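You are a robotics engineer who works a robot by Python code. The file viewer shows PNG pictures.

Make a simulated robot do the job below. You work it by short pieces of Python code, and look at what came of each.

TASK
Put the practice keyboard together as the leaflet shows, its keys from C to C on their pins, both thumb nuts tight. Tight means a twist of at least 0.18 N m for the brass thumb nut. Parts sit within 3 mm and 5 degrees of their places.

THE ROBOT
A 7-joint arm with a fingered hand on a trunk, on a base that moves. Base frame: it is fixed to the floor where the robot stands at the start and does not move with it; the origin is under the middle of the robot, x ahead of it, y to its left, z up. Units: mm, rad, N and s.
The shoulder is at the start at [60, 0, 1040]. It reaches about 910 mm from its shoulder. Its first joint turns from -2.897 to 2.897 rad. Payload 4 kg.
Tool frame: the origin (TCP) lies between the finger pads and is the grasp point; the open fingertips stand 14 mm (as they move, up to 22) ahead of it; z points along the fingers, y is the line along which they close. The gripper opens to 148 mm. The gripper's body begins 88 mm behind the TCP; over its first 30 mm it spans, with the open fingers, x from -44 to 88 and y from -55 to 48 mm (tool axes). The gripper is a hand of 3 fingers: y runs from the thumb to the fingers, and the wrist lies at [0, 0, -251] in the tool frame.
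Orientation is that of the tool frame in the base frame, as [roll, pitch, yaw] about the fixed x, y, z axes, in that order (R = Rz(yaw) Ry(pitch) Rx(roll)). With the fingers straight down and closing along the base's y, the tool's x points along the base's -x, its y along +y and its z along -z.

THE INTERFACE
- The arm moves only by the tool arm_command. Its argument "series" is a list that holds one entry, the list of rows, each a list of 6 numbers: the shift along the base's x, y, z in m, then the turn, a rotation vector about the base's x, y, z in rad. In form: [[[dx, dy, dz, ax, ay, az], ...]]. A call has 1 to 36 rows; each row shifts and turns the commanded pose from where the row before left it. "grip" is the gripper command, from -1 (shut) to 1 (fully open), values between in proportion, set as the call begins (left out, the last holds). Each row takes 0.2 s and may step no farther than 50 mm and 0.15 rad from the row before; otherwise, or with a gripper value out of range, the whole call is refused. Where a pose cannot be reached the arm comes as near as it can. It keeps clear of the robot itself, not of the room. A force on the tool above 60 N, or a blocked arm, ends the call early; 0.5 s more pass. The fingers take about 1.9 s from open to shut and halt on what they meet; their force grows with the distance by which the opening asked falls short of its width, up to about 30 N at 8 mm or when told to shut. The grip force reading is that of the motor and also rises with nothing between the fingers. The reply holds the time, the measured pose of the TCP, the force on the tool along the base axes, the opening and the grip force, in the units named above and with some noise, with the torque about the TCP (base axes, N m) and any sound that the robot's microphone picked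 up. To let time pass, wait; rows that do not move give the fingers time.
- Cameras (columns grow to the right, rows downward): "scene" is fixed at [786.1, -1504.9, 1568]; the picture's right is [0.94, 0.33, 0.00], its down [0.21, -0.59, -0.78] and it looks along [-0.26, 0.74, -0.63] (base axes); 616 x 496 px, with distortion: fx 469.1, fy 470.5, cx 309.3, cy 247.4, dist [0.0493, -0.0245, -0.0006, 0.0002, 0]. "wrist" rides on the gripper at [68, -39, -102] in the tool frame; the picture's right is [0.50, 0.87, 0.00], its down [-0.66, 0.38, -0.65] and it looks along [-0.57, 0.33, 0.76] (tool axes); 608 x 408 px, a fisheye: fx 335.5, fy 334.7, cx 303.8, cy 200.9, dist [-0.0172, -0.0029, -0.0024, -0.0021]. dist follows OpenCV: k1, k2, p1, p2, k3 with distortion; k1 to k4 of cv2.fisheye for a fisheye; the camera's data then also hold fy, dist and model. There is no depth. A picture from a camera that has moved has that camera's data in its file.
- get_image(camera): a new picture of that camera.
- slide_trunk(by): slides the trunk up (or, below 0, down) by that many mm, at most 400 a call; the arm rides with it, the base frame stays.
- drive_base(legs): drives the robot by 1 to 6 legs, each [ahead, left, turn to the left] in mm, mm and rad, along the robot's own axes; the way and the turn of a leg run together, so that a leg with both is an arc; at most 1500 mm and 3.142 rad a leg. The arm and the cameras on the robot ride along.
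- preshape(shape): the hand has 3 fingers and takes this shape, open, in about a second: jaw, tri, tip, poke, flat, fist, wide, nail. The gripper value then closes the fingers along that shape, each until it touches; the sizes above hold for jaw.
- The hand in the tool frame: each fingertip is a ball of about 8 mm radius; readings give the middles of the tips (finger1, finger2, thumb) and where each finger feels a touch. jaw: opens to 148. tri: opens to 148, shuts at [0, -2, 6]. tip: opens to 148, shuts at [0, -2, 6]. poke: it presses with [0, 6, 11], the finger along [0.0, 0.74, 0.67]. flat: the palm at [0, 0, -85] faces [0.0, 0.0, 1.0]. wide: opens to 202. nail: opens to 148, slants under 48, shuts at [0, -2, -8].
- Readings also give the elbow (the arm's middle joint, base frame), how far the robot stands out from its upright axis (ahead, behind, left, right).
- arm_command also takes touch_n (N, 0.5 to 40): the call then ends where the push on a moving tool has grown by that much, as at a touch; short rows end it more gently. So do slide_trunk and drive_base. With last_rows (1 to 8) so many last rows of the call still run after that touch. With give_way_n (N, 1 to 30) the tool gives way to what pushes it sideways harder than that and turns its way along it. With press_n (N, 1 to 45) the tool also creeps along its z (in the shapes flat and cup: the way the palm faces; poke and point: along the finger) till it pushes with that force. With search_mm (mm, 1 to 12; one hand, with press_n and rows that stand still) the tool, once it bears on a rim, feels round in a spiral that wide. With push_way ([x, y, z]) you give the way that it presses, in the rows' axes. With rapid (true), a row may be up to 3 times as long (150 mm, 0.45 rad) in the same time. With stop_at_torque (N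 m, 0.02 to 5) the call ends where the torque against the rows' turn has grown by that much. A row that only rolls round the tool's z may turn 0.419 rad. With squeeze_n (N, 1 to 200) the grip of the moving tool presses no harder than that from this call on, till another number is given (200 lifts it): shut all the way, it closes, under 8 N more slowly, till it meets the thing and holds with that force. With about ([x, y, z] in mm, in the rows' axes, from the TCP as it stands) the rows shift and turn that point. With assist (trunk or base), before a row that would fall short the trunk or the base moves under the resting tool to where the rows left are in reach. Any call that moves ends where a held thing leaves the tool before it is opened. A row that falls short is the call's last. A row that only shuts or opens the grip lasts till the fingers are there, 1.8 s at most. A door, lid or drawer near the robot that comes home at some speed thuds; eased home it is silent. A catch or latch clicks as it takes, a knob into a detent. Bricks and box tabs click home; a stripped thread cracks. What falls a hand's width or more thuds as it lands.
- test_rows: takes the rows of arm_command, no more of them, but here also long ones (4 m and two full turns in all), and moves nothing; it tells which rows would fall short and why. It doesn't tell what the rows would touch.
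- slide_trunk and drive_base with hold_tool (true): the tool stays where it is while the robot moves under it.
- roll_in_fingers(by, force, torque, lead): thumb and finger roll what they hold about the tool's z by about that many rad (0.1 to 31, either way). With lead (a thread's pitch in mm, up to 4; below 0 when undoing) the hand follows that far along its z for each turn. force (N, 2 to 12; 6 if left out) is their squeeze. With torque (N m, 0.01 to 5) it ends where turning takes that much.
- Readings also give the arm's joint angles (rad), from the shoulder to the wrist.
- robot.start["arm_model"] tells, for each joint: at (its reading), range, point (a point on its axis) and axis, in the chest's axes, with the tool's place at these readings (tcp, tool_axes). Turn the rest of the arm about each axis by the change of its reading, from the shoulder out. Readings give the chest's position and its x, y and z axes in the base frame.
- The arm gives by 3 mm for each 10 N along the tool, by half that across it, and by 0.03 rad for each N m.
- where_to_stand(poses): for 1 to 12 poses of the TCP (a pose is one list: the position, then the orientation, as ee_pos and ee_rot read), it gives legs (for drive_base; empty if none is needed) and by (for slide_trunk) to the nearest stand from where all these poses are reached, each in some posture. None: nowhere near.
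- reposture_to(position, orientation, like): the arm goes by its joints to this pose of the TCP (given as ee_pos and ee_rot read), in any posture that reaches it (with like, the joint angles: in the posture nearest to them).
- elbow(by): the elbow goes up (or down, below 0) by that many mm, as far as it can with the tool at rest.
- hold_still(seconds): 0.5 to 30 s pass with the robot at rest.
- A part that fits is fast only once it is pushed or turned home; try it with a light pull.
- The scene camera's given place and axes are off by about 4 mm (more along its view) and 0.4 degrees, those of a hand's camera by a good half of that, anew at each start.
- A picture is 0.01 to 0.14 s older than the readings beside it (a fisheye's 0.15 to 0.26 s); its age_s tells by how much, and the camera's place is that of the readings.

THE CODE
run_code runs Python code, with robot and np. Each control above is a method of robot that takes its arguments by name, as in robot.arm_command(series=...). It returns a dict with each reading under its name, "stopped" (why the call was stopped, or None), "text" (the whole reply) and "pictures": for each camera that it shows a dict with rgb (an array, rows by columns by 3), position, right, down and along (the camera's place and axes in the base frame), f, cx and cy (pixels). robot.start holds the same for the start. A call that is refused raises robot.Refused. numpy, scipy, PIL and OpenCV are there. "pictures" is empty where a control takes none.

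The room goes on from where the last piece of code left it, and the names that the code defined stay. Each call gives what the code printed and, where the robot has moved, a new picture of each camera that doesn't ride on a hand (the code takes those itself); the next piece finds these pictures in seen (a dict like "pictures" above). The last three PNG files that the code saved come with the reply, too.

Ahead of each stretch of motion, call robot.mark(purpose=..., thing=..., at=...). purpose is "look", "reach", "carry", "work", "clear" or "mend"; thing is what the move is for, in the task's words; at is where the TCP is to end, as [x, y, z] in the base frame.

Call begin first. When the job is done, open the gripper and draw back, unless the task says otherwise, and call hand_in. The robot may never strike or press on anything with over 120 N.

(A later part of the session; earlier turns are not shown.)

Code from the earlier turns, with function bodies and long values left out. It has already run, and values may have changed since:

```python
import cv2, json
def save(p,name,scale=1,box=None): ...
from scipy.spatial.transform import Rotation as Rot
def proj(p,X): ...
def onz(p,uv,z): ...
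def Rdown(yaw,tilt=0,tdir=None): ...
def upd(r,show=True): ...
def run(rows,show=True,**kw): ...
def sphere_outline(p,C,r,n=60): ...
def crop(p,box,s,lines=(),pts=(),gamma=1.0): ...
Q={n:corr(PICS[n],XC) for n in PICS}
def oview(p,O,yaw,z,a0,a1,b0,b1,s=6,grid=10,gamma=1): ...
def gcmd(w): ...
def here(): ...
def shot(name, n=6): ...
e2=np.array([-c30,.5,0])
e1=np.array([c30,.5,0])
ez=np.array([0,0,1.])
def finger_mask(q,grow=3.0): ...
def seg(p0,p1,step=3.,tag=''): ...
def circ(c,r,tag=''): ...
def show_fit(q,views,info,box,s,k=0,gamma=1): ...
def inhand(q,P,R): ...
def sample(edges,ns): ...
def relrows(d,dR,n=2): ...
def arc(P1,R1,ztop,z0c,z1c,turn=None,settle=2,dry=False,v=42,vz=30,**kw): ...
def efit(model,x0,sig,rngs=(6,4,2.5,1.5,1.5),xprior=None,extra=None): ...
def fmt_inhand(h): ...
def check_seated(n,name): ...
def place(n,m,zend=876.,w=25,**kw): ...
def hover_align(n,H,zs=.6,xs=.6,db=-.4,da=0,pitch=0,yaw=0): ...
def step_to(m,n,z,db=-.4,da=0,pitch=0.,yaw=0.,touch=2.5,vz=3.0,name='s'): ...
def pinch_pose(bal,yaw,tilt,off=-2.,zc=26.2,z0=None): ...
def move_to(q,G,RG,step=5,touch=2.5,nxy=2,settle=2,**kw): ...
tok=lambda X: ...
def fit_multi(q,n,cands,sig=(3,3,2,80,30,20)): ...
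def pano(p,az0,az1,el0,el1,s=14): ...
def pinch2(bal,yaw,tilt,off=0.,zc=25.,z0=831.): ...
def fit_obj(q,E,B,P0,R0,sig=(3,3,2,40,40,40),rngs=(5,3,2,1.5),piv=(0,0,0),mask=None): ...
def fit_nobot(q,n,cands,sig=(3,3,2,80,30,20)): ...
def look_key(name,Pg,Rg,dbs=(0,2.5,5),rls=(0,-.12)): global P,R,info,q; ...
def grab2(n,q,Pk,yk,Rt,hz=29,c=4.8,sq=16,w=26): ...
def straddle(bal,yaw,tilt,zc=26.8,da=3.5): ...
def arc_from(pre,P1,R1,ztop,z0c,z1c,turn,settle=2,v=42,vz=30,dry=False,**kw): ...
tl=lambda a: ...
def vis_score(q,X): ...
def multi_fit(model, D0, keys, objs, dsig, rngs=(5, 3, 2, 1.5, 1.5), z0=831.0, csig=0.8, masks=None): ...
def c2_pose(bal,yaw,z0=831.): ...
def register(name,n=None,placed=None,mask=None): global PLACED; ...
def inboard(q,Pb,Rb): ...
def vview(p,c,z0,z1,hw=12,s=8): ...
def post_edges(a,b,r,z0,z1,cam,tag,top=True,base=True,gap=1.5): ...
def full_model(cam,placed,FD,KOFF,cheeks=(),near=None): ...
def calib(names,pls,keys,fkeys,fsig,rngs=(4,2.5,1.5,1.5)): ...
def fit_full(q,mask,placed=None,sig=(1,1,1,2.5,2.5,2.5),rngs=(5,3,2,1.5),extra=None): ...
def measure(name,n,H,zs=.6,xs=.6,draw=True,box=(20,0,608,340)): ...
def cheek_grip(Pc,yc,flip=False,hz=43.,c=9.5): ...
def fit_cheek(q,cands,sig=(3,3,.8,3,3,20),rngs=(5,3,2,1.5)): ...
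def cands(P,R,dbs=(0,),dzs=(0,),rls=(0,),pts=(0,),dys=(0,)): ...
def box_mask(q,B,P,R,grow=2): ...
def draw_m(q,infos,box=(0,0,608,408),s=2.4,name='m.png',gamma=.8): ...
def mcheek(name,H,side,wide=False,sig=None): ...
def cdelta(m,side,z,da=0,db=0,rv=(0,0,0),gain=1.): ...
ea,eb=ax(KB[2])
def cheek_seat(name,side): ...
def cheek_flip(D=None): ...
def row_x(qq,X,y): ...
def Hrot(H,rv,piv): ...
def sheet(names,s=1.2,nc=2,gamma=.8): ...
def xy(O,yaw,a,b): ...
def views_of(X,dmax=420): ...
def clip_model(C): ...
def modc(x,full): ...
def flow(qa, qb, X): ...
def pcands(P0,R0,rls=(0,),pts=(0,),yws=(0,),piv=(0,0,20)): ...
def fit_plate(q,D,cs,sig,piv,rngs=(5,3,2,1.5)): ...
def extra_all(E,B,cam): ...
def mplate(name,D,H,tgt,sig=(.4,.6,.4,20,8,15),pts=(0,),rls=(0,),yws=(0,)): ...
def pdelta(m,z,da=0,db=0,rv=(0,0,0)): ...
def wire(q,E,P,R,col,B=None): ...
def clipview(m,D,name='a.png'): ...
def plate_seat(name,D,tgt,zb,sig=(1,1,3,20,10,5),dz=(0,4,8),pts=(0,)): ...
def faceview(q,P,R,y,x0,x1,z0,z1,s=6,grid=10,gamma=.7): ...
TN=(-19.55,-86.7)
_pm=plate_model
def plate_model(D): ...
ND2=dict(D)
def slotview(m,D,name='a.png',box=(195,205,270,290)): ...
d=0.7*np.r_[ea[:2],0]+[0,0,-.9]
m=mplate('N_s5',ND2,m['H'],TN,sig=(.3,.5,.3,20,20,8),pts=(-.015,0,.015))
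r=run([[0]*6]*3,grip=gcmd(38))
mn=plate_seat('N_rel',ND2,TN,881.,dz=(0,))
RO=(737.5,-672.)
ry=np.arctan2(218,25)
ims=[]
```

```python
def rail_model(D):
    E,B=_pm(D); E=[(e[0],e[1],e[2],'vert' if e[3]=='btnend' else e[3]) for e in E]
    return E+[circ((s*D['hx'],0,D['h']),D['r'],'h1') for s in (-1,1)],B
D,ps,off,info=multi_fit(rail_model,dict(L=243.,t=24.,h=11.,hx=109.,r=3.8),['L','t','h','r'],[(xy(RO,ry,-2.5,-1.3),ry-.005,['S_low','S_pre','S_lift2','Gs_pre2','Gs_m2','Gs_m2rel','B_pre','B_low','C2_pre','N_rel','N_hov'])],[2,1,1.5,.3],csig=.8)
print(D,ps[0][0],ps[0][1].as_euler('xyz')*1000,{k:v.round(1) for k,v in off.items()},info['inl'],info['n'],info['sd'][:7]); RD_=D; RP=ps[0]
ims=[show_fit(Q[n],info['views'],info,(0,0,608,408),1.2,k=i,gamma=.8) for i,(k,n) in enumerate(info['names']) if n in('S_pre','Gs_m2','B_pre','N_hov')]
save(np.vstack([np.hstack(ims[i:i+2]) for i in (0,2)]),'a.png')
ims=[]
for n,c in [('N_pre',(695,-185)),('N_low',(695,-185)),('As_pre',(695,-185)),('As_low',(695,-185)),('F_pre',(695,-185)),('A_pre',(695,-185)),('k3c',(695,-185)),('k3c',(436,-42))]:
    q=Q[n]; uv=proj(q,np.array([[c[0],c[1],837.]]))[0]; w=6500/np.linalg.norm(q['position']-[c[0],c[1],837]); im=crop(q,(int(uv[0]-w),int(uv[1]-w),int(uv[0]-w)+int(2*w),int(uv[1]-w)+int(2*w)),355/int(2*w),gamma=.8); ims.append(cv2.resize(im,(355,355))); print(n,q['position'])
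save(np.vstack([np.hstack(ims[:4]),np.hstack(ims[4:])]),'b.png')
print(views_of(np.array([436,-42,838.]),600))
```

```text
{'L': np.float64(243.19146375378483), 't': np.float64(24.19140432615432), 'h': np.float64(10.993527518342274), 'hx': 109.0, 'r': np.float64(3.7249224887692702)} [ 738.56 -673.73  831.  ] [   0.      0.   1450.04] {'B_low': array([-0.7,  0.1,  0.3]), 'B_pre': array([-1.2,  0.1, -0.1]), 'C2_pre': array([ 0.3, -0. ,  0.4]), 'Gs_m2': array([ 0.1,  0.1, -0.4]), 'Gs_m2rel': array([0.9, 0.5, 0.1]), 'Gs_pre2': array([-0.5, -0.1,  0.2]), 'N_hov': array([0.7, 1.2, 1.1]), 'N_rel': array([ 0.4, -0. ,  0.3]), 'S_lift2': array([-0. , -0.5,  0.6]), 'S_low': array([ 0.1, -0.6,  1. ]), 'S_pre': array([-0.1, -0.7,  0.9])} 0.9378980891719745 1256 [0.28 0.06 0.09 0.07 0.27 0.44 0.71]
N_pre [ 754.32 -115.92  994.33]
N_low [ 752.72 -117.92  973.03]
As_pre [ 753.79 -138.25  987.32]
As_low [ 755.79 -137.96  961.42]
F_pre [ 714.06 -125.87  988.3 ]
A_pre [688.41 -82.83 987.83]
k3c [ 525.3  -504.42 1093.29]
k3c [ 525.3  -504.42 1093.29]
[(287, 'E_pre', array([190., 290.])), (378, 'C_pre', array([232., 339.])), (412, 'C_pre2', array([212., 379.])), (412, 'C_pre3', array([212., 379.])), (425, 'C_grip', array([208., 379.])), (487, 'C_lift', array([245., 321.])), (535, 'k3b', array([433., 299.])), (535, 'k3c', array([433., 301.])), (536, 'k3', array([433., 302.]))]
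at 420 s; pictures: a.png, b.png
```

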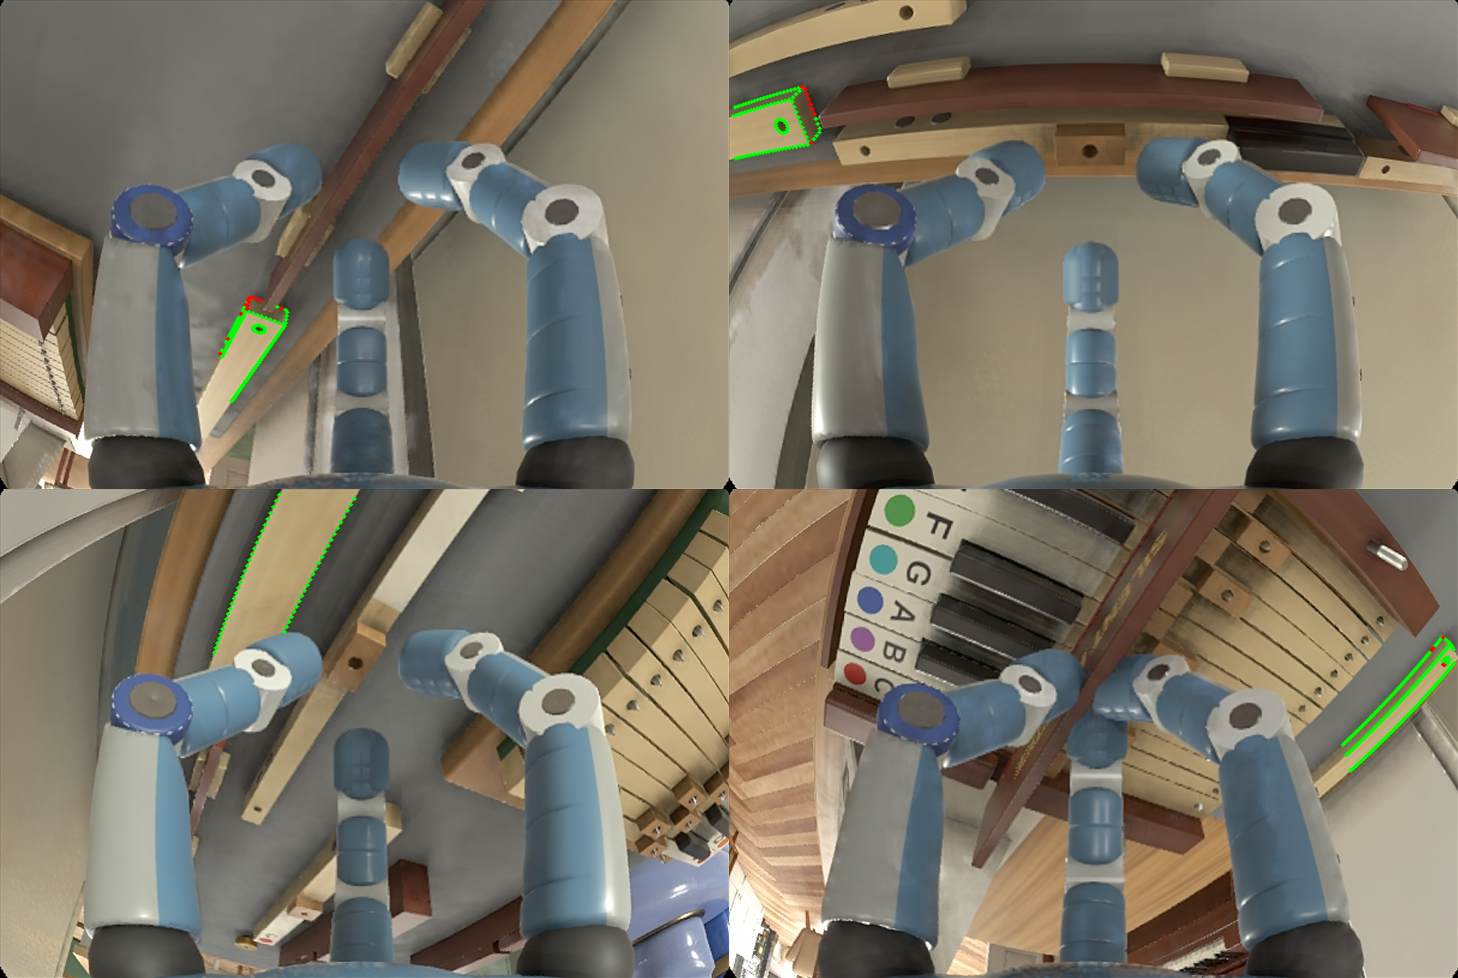

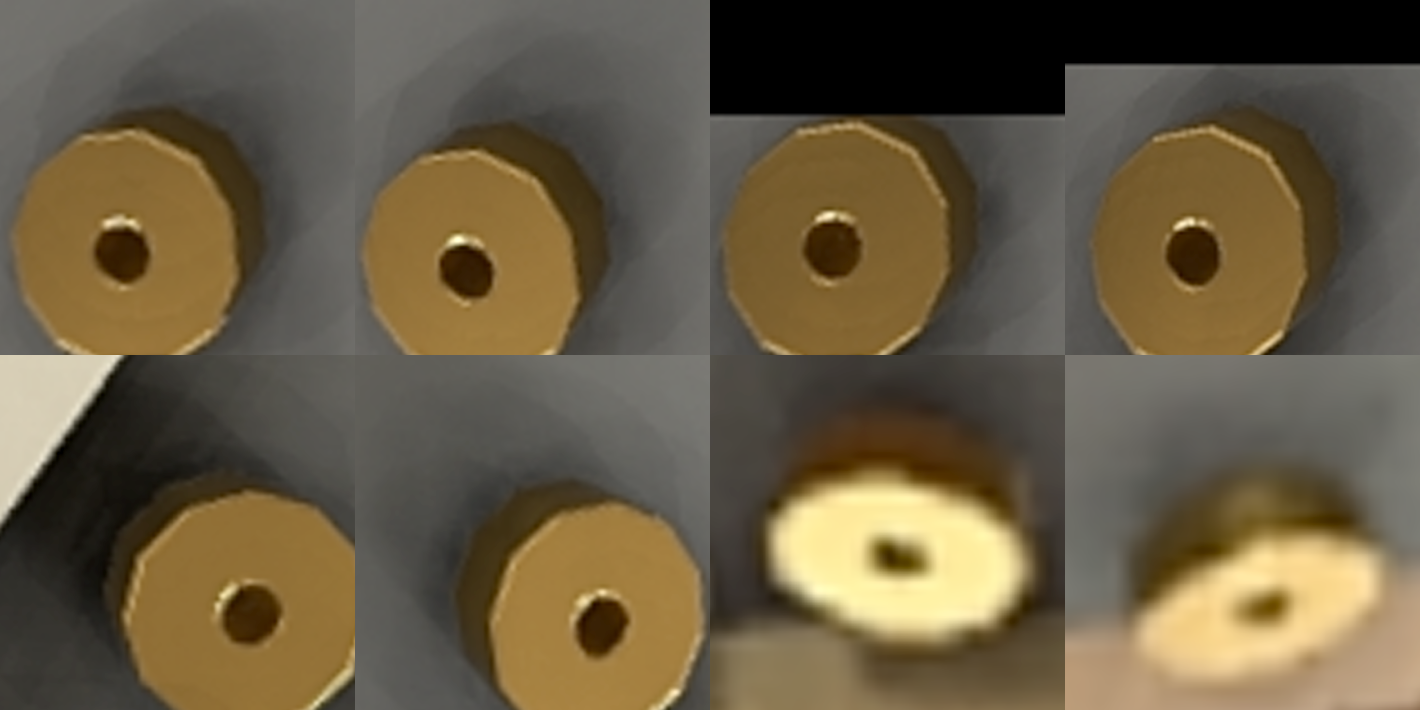

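```python
def nut_model(D):
    r,h=D['R'],D['h']; z0=D.get('z0',0); t=np.arange(13)*np.pi/6; V=np.c_[r*np.cos(t),r*np.sin(t)]; E=[]
    for i in range(12):
        E+=[seg(np.r_[V[i],h],np.r_[V[i+1],h],tag='top'),seg(np.r_[V[i],z0],np.r_[V[i+1],z0],tag='bot')]
    return E+[circ((0,0,h),D['r'],'h1')]
def nut_view(q,D,P,R,mask,full):
    E=nut_model(D); Xo,To,I=sample(E,[5]*24+[16]); c=R.inv().apply(q['position']-P); vis=np.ones(len(Xo),bool)
    for i in range(12):
        a=(i+.5)*np.pi/6; f=c[:2]@[np.cos(a),np.sin(a)]-D['R']*.966
        if f<3: vis[I==2*i+1]=False
    return (q,P+R.apply(Xo),R.apply(To),vis,mask,I)
vn=['N_pre','N_low','N_grip','As_pre','As_low','F_pre','A_pre']
# hole centres as a start
uv0={}
X0=onz(Q['N_low'],np.array([206/2.4,206/2.4]),842.); X0=np.ravel(X0)[:3]; print(X0)
best=None
for y0 in np.arange(0,np.pi/6,np.pi/24):
    def modn(x,full):
        D=dict(R=13+x[0],h=11+x[1],r=3.2+x[2],z0=.8+x[6]); P=np.r_[X0[:2]+x[3:5],831.]; R=Rot.from_euler('z',y0+x[5]/100)
        return [nut_view(Q[n],D,P+x[7+3*i:10+3*i],R,None,full) for i,n in enumerate(vn)]
    x,info=efit(modn,np.zeros(7+3*len(vn)),[1,2,.5,3,3,8,1]+[.8]*3*len(vn),(6,4,2.5,1.5,1.5)); info['views']=modn(x,True)
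    print(round(y0,2),round(info['inl'],2),x[:7])
    if best is None or info['inl']>best[1]['inl']: best=(x,info,y0)
x,info,y0=best; print(info['sd'][:7],x[7:].reshape(-1,3))
ims=[]
for i,n in enumerate(vn[:6]):
    q=Q[n]; uv=proj(q,np.r_[X0[:2],837][None])[0]; ims.append(show_fit(q,info['views'],info,(uv[0]-40,uv[1]-40,uv[0]+40,uv[1]+40),6,k=i,gamma=.7)[:470,:470])
save(np.vstack([np.hstack(ims[:3]),np.hstack(ims[3:])]),'a.png')
```

```text
[ 689.61 -193.8   842.  ]
0.0 0.91 [ 0.84 -0.16  0.04  1.47  0.46  1.06  1.55]
0.13 0.91 [  0.84  -0.16   0.04   1.47   0.46 -11.68   1.55]
0.26 0.7 [ 0.94 -0.24  0.02  1.45  0.44 14.02  1.48]
0.39 0.91 [ 0.84 -0.15  0.05  1.47  0.46 13.75  1.55]
[0.08 0.72 0.04 0.39 0.49 0.88 0.76] [[-0.44  0.99 -0.58]
 [-1.35 -0.8   0.51]
 [-0.18 -0.44  1.09]
 [ 0.23  0.76 -0.75]
 [ 0.51  0.88 -0.49]
 [ 0.87 -0.4   0.93]
 [ 0.47 -0.95  0.25]]
at 420 s; pictures: a.png
```

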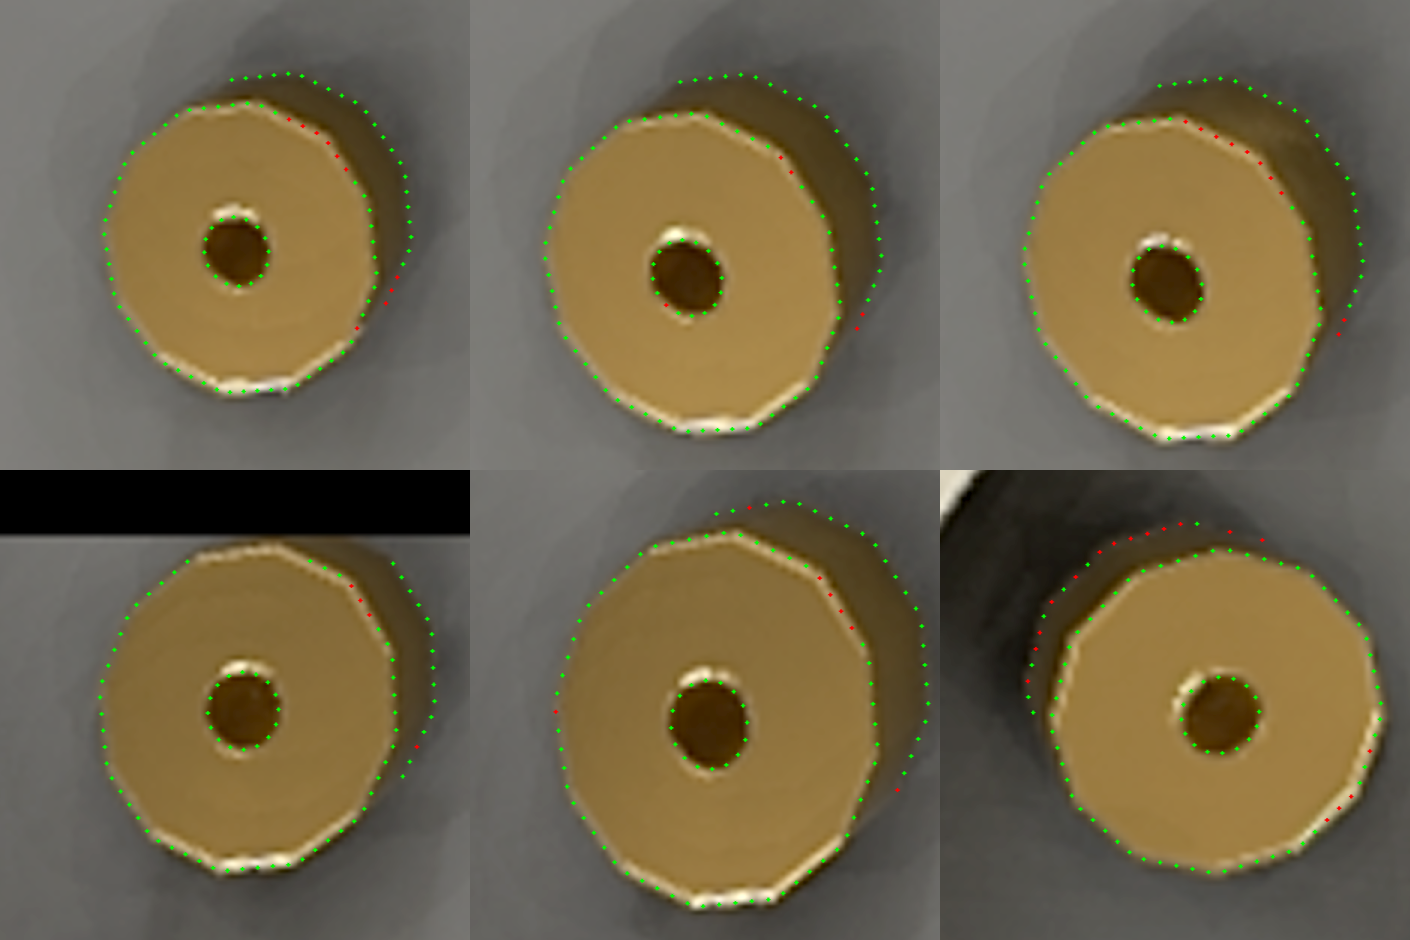

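```python
NUT=dict(R=13.84,h=10.,r=3.24,z0=.9); N1=np.array([691.08,-193.34,831.9])
P,R=here()
robot.mark(purpose="clear",thing="name board",at=[float(v) for v in P+[0,0,40]])
r=run([[0,0,.008,0,0,0],[0,0,.02,0,0,0],[0,0,.014,0,0,0]])
robot.mark(purpose="reach",thing="rail",at=[float(v) for v in RP[0]+[0,0,14]])
r=upd(robot.preshape(shape='nail'),True); print(r['text'])
q=shot('N_up'); save(crop(q,(0,0,608,408),2.4,gamma=.8),'a.png')
yR=RP[1].as_euler('xyz')[2]
for tilt in (0,.03,.06,.09):
    RG=Rdown(yR-np.pi,tilt,-.47); G=RP[0]+[0,0,45]
    print(tilt,end=' '); arc(G,RG,here()[0][2],here()[0][2]-1,935,dry=True)
```

```text
{'t': 422.0, 'stopped': None, 'ee_pos': [474.8, -650.7, 960.5], 'ee_rot': [-3.107, -0.003, 1.422], 'wrist_force': [-0.3, 0.2, 0.0], 'moment': [0.0, 0.03, -0.02], 'width': 37.7, 'gripper_force': 0.1}
{'t': 422.9, 'stopped': None, 'ee_pos': [474.7, -650.5, 960.6], 'ee_rot': [-3.107, -0.001, 1.422], 'wrist_force': [-0.5, -1.3, 0.4], 'moment': [0.0, -0.01, 0.0], 'width': 140.7, 'gripper_force': 0.1}
t: 422.9
ee_pos: [474.7, -650.5, 960.6]
ee_rot: [-3.107, -0.001, 1.422]
wrist_force: [-0.5, -1.3, 0.4]
moment: [0.0, -0.01, 0.0]
width: 140.7
gripper_force: 0.1
shape: nail
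fingertips: [[70.1, 40.5, 6.8], [-70.8, 40.1, 6.5], [0.1, -81.2, 5.6]]
joint angles: [1.098, 0.513, 0.67, 1.806, -0.391, 0.988, -0.225]
elbow: [223.4, -534.0, 1372.4]
trunk travel left (down, up): [-528.0, 62.0]
robot x, y, heading: [76.7, -357.7, -0.112]
stands out: [487.0, 319.0, 320.0, 329.0]
chest position: [75.4, -357.5, 1091.8]
chest axes: [[0.9936, -0.1125, 0.0], [0.1125, 0.9936, 0.0], [0.0, 0.0, 1.0]]
0 13 would fall short: row 8, 9 (row 8: the arm is stretched; short by 18.0 mm and 0.0 rad; no clear posture reaches the last pose from here; it does with the base 100.0 mm ahead and 0.0 to the left; it does with the tool turned by [-0.035, -0.262, 0.0] rad about the base axes; with assist the robot looks for a place from which the rows are in reach)
fingertips at the last pose, as now bent (base frame): [[788.0, -608.0, 871.0], [771.0, -748.0, 871.0], [657.0, -664.0, 871.0]]
0.03 13 would fall short: row 8, 9 (row 8: the arm is stretched; short by 9.0 mm and 0.0 rad; no clear posture reaches the last pose from here; it does with the base 100.0 mm ahead and 0.0 to the left; it does with the tool turned by [-0.035, -0.262, 0.0] rad about the base axes; with assist the robot looks for a place from which the rows are in reach)
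fingertips at the last pose, as now bent (base frame): [[788.0, -608.0, 872.0], [771.0, -748.0, 873.0], [657.0, -664.0, 869.0]]
0.06 13 would fall short: row 9 (row 9: the arm is stretched; short by 16.0 mm and 0.0 rad; another posture of the arm reaches the last pose; with assist the robot looks for a place from which the rows are in reach)
fingertips at the last pose, as now bent (base frame): [[788.0, -609.0, 872.0], [771.0, -748.0, 875.0], [658.0, -664.0, 867.0]]
0.09 13 every row is in reach
fingertips at the last pose, as now bent (base frame): [[788.0, -609.0, 873.0], [771.0, -748.0, 877.0], [658.0, -664.0, 864.0]]
at 423 s; pictures: scene, a.png
```

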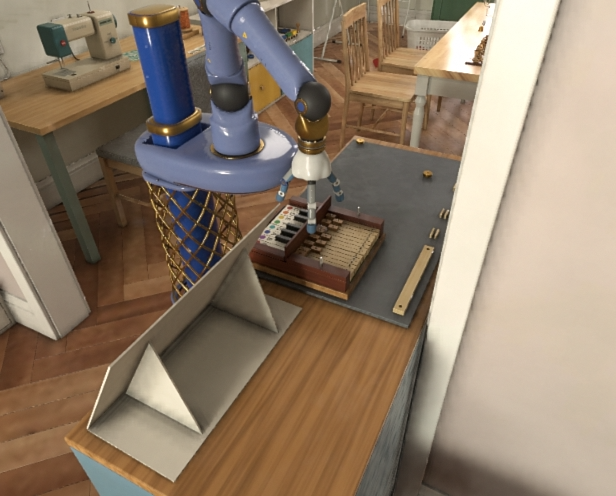

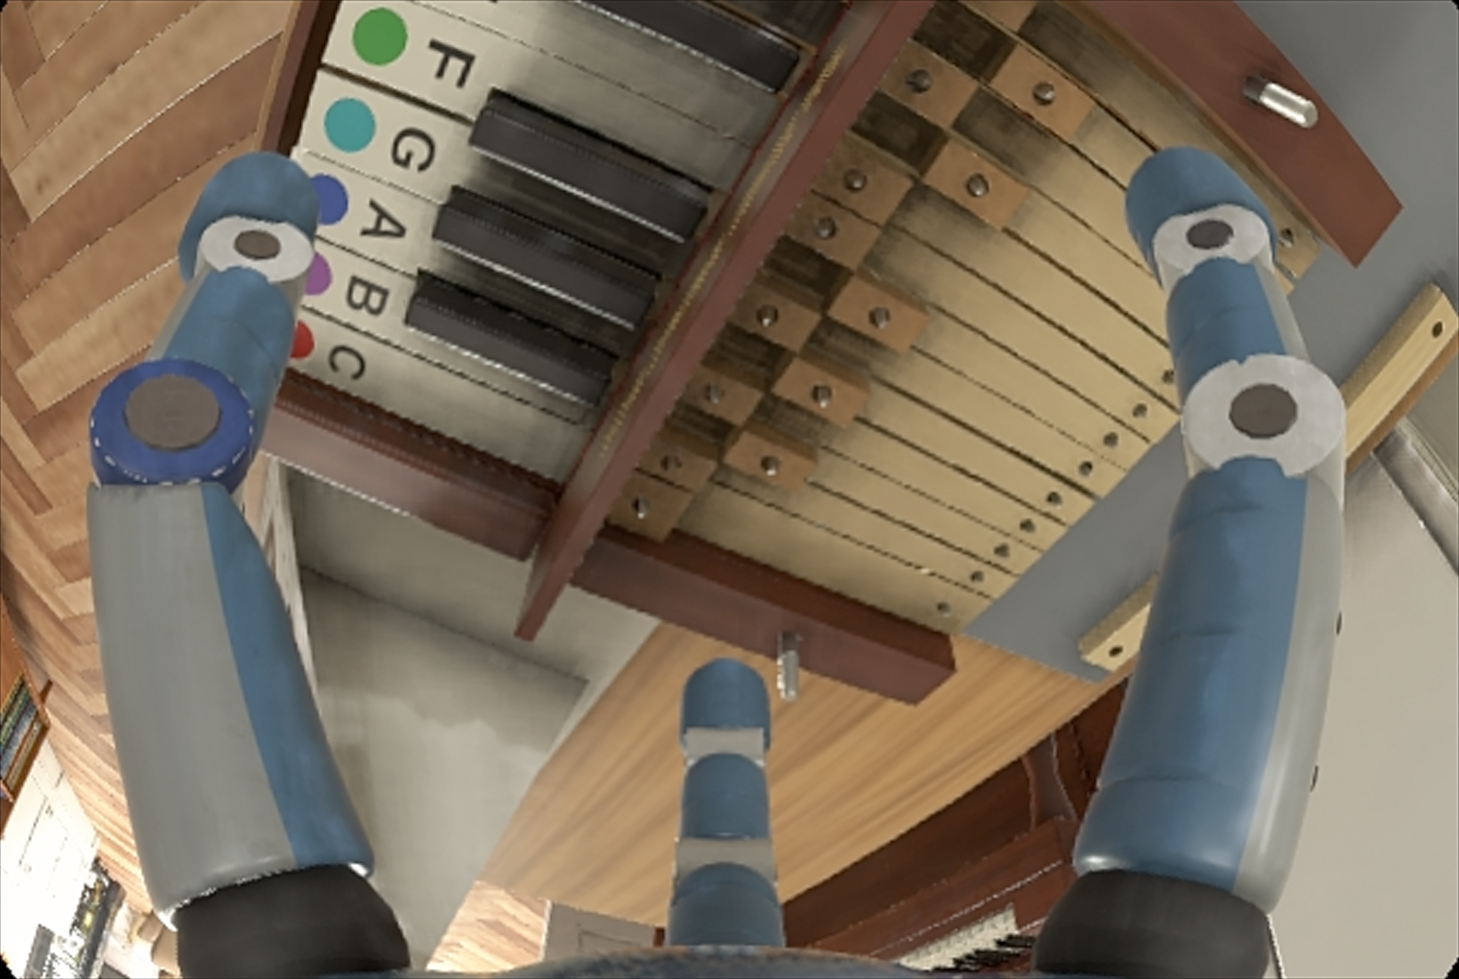

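```python
hd=-0.112; left=np.array([-np.sin(hd),np.cos(hd),0.])
RG=Rdown(yR-np.pi); G=RP[0]+[0,0,50]+RG.apply([0,7,0]); G1=G+100*left; print(G,G1)
P,R=here()
robot.mark(purpose="reach",thing="rail",at=[float(v) for v in G])
r=arc(G1,RG,P[2],P[2]-1,940,grip=gcmd(44),settle=2)
q=shot('T_pre0'); save(crop(q,(0,0,608,408),2.4,gamma=.8),'a.png'); print(r['text'][-420:])
```

```text
[ 745.51 -674.57  881.  ] [ 756.69 -575.2   881.  ]
{'t': 426.3, 'stopped': None, 'ee_pos': [757.6, -574.3, 880.7], 'ee_rot': [3.14, -0.004, 1.445], 'wrist_force': [0.0, -0.1, 0.4], 'moment': [-0.01, 0.01, 0.01], 'width': 42.3, 'gripper_force': 0.0}
rows 16 err [0.76 1.05 0.19] [ 2.8 -1.2 -4.8] j [0.344, 1.293, 0.538, 0.511, -0.52, 1.403, -0.075] tips [[26.0, 15.4, -8.2], [-26.3, 14.7, -8.3], [0.1, -29.3, -7.5]] None
29.3, -7.5]]
joint angles: [0.344, 1.293, 0.538, 0.511, -0.52, 1.403, -0.075]
elbow: [444.9, -493.2, 1150.6]
joints allow a turn about the tool's z of: [3.142, -2.967]
trunk travel left (down, up): [-528.0, 62.0]
robot x, y, heading: [76.7, -357.7, -0.112]
stands out: [750.0, 319.0, 320.0, 313.0]
chest position: [75.6, -357.4, 1091.6]
chest axes: [[0.9936, -0.1125, -0.0001], [0.1125, 0.9936, 0.0], [0.0001, 0.0, 1.0]]
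at 426 s; pictures: scene, a.png
```

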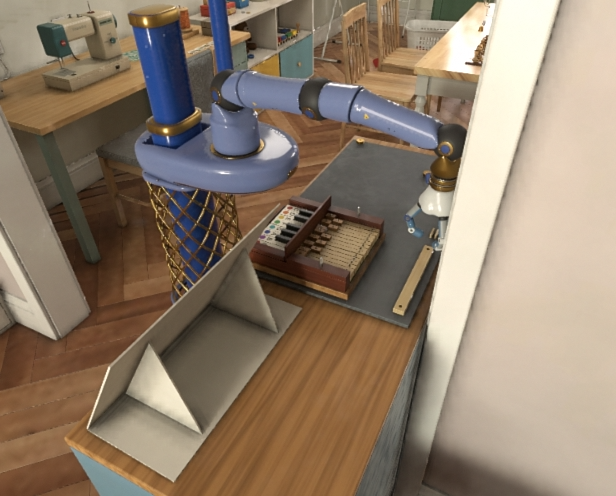

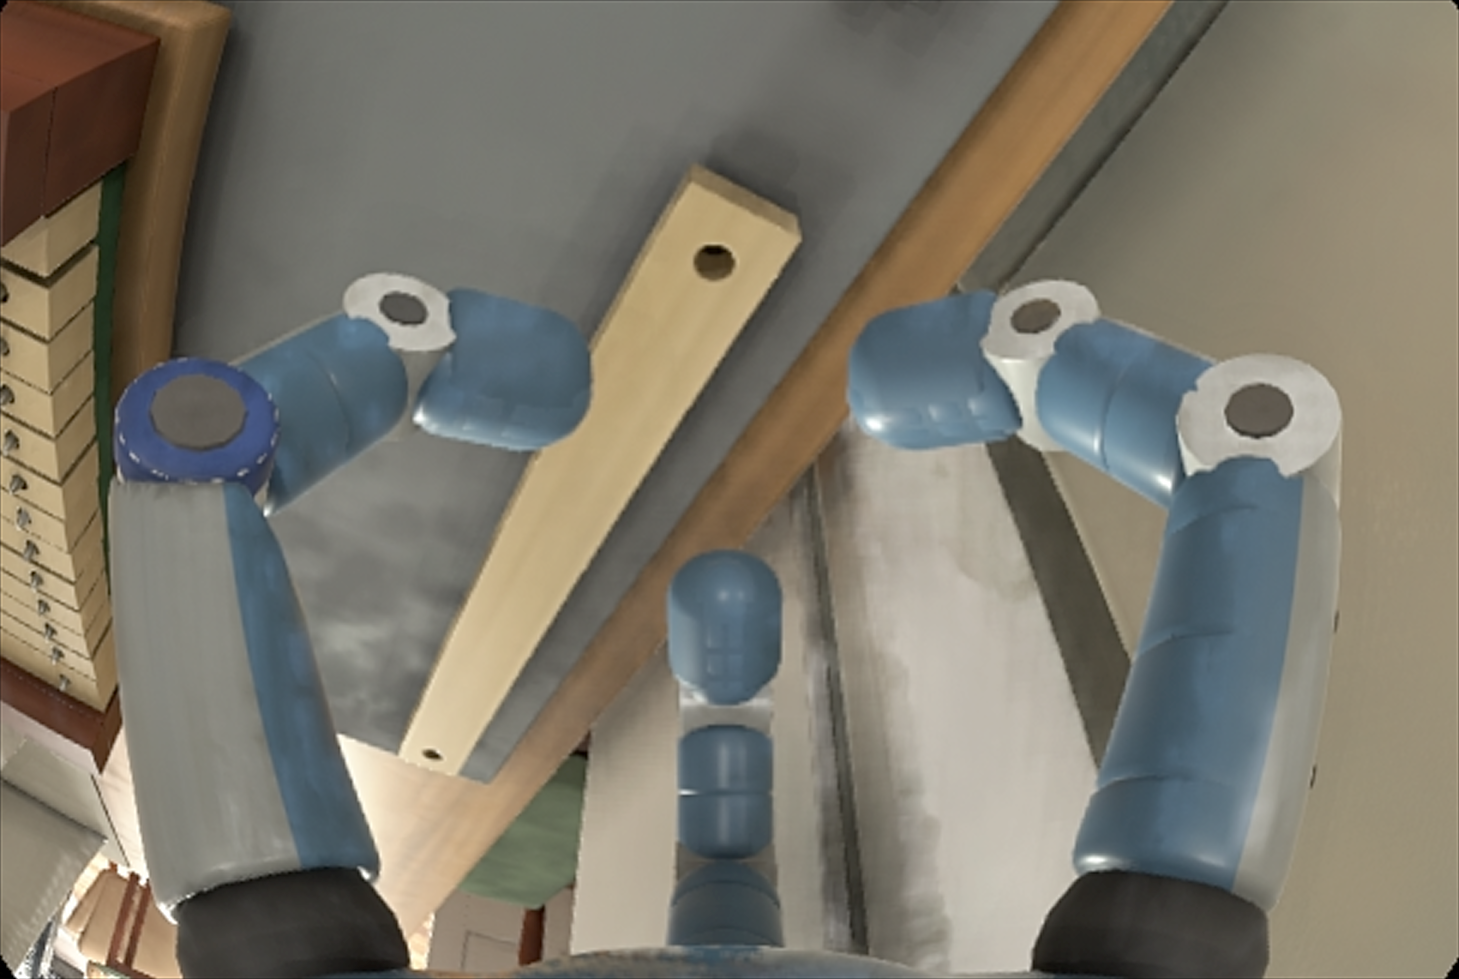

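```python
_fm=finger_mask
def finger_mask(q,grow=3.0):
    if q['tips'][:,2].mean()>-2: return _fm(q,grow)
    m=np.zeros((408,608),np.uint8); P,R=q['P'],q['R']
    for t,e in zip(q['tips'],(e1,e2,np.array([0,-1.,0]))):
        r=t@e; side=t-e*r; side[2]=0; f=(r-20)/10
        ch=[(r,t[2],10.5),(r+22.5,t[2]-9.5,10.5),(66+3*f,-50-2*f,12.5),(36,-88,14)]
        for k,((r0,z0,w0),(r1,z1,w1)) in enumerate(zip(ch[:-1],ch[1:])):
            for s in np.linspace(0,1,7):
                C=P+R.apply(e*(r0+(r1-r0)*s)+ez*(z0+(z1-z0)*s)+side*(1 if k<2 else .5))
                o=sphere_outline(q,C,w0+(w1-w0)*s+grow*.6,24)
                if np.abs(o).max()<3000: cv2.fillConvexPoly(m,o.round().astype(np.int32),1)
    m[388:]=1; m[:2]=1; m[:,:2]=1; m[:,-2:]=1
    return m>0
def showmask(q,name='b.png'):
    im=crop(q,(0,0,608,408),2,gamma=.8).copy(); mk=cv2.resize(finger_mask(q,.5).astype(np.uint8),im.shape[1::-1],interpolation=cv2.INTER_NEAREST); im[cv2.Canny(mk*255,50,100)>0]=(255,255,0); save(im,name)
showmask(q)
D,ps,off,info=multi_fit(rail_model,dict(L=243.2,t=24.2,h=10.,hx=109.,r=3.72),['L','t','h','r'],[(RP[0][:2],yR,['T_pre0','S_low','S_pre','Gs_pre2','Gs_m2','B_pre','C2_pre','N_rel','N_hov'])],[2,1,1.5,.3],csig=.8,z0=831.9)
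print(D,ps[0][0],ps[0][1].as_euler('xyz')*1000,{k:v.round(1) for k,v in off.items()},info['inl'],info['n'],info['sd'][:7]); RD_=D; RP=ps[0]
save(show_fit(q,info['views'],info,(140,40,360,340),4,k=0,gamma=.8),'a.png')
r=upd(robot.drive_base(legs=[[0,-100,0]]),True); print(r['robot x, y, heading'],r['stopped'])
q=shot('T_pre'); E,B=rail_model(RD_); Pr,Rr,ik=fit_obj(q,E,B,RP[0],RP[1],(4,4,1,3,3,12),rngs=(9,6,3,2,1.5),piv=(0,0,5))
print(q['P'],Pr-RP[0],(Rr*RP[1].inv()).as_rotvec()*1000,ik['inl'],ik['n'],ik['sd'],ik['tags']); draw_m(q,(ik,))
```

```text
{'L': np.float64(243.15195378835972), 't': np.float64(24.08395263343412), 'h': np.float64(10.87683133225992), 'hx': 109.0, 'r': np.float64(3.7023617394264723)} [ 738.31 -672.96  831.9 ] [   0.      0.   1449.81] {'B_pre': array([-0.9,  0.1, -0.2]), 'C2_pre': array([0. , 0. , 0.3]), 'Gs_m2': array([ 0.1,  0.1, -0.4]), 'Gs_pre2': array([-0.2,  0. ,  0. ]), 'N_hov': array([0.3, 0.5, 0.7]), 'N_rel': array([ 0., -0., -0.]), 'S_low': array([ 0.3, -0.4,  0.8]), 'S_pre': array([ 0.1, -0.6,  0.7]), 'T_pre0': array([ 0.3,  0.3, -0.2])} 0.9254317111459969 1274 [0.25 0.06 0.09 0.07 0.3  0.43 0.4 ]
{'t': 427.7, 'stopped': None, 'ee_pos': [745.9, -670.9, 880.5], 'ee_rot': [3.14, -0.004, 1.445], 'wrist_force': [0.5, 0.0, -0.2], 'moment': [0.02, -0.01, 0.0], 'width': 42.3, 'gripper_force': 0.0}
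[67.3, -450.3, -0.111] None
[ 746.   -671.11  880.65] [ 0.12 -1.2  -0.85] [0.58 0.83 0.23] 0.95260663507109 211 [0.57 0.07 0.3  2.75 2.62 0.76] {'h1': (15, 15), 'bot': (42, 46), 'end': (9, 9), 'vert': (1, 4), 'top': (134, 137)}
at 428 s; pictures: scene, b.png, a.png, m.png
```

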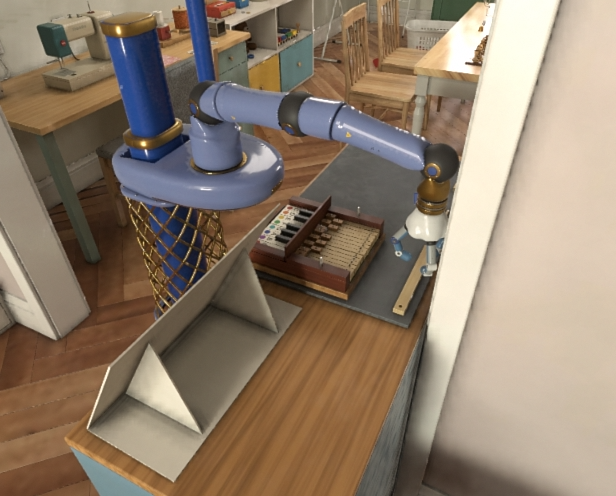

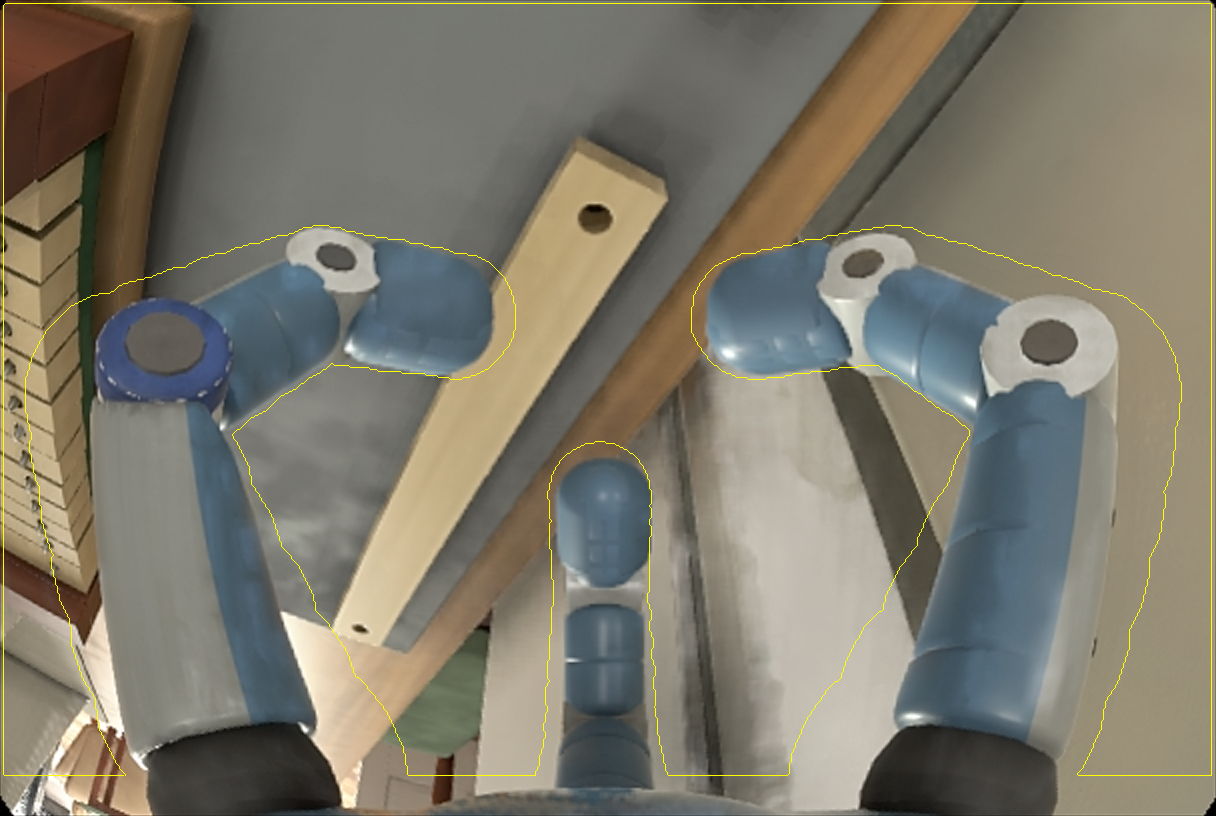

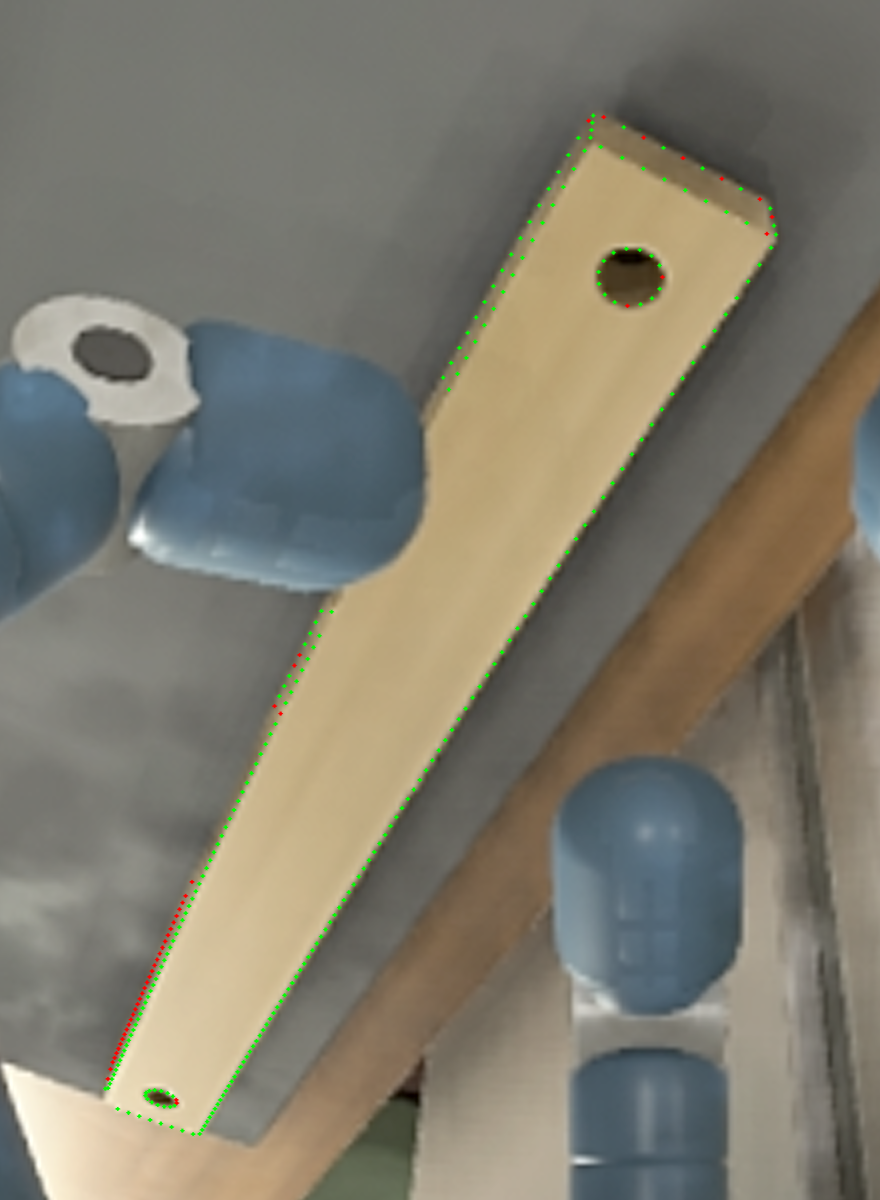

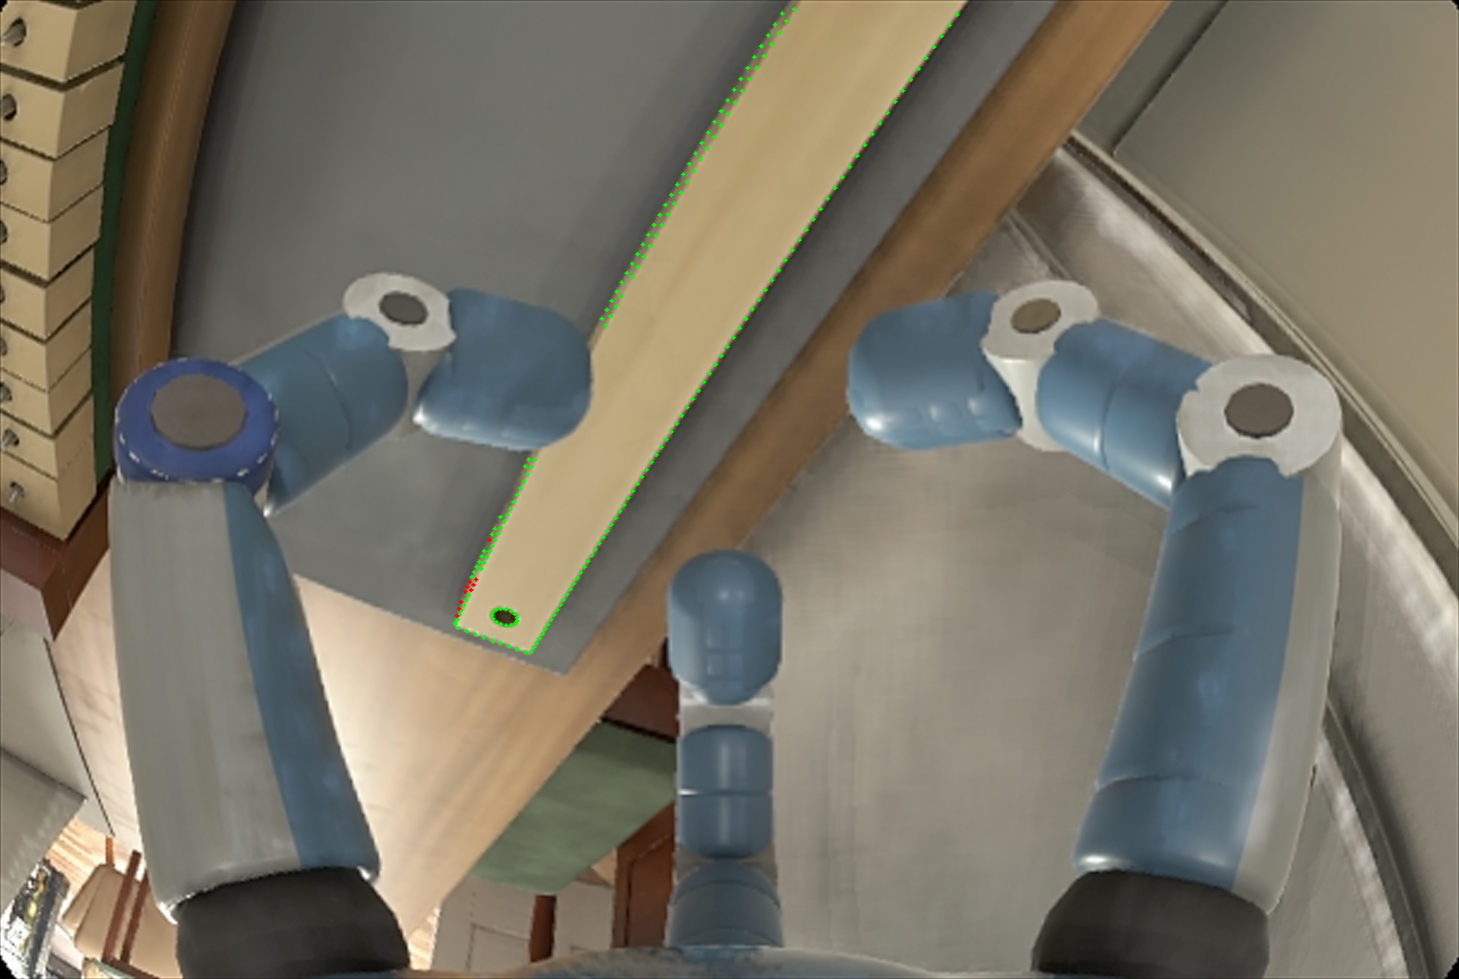

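```python
def finger_mask(q,grow=3.0):
    if q['tips'][:,2].mean()>-2: return _fm(q,grow)
    m=np.zeros((408,608),np.uint8); P,R=q['P'],q['R']
    for t,e in zip(q['tips'],(e1,e2,np.array([0,-1.,0]))):
        r=t@e; side=t-e*r; side[2]=0; f=(r-30)/10
        ch=[(r+1,t[2],9.5),(r+22,t[2]-9.5,10),(63+4*f,-51-f,10),(38,-88,10)]
        for k,((r0,z0,w0),(r1,z1,w1)) in enumerate(zip(ch[:-1],ch[1:])):
            for s in np.linspace(0,1,7):
                C=P+R.apply(e*(r0+(r1-r0)*s)+ez*(z0+(z1-z0)*s)+side*(1 if k<2 else .5))
                o=sphere_outline(q,C,w0+(w1-w0)*s+grow*.6,24)
                if np.abs(o).max()<3000: cv2.fillConvexPoly(m,o.round().astype(np.int32),1)
    m[388:]=1; m[:2]=1; m[:,:2]=1; m[:,-2:]=1
    return m>0
RG=Rdown(Rr.as_euler('xyz')[2]-np.pi); G=Pr+RG.apply([0,8,0])+[0,0,6]; print(G,G-q['P'])
robot.mark(purpose="reach",thing="rail",at=[float(v) for v in G-[0,0,5]])
r=move_to(q,G,RG,step=8,settle=2,touch=2.5,grip=gcmd(47))
q=shot('T_low'); Pr2,Rr2,ik=fit_obj(q,E,B,Pr,Rr,(1.5,1.5,1,3,3,6),piv=(0,0,5))
print(q['P'],Pr2-RP[0],(Rr2*RP[1].inv()).as_rotvec()*1000,ik['inl'],ik['n'],ik['sd'],ik['tags']); draw_m(q,(ik,)); print(fmt_inhand(inhand(q,Pr2,Rr2))); showmask(q)
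```

```text
[ 746.37 -675.12  837.05] [  0.37  -4.01 -43.59]
{'t': 430.0, 'stopped': None, 'ee_pos': [747.2, -675.9, 837.6], 'ee_rot': [3.14, -0.004, 1.445], 'wrist_force': [-0.1, -0.6, -0.2], 'moment': [-0.01, -0.02, 0.02], 'width': 48.3, 'gripper_force': 0.1}
[0.04, -0.35, -0.02] [[26.7, 15.4, -8.7], [-27.6, 16.6, -7.5], [0.0, -30.9, -7.8]] None
[ 747.39 -674.66  837.9 ] [ 0.83 -0.66 -0.56] [1.34 4.36 0.57] 0.9722222222222222 252 [0.53 0.05 0.16 2.57 2.01 0.68] {'h1': (13, 15), 'bot': (69, 69), 'end': (9, 9), 'vert': (2, 4), 'top': (152, 155)}
in hand [-0.01 -8.32  6.55] rot(mrad) [5.3 1.9 5.1]
at 430 s; pictures: scene, m.png, b.png
```

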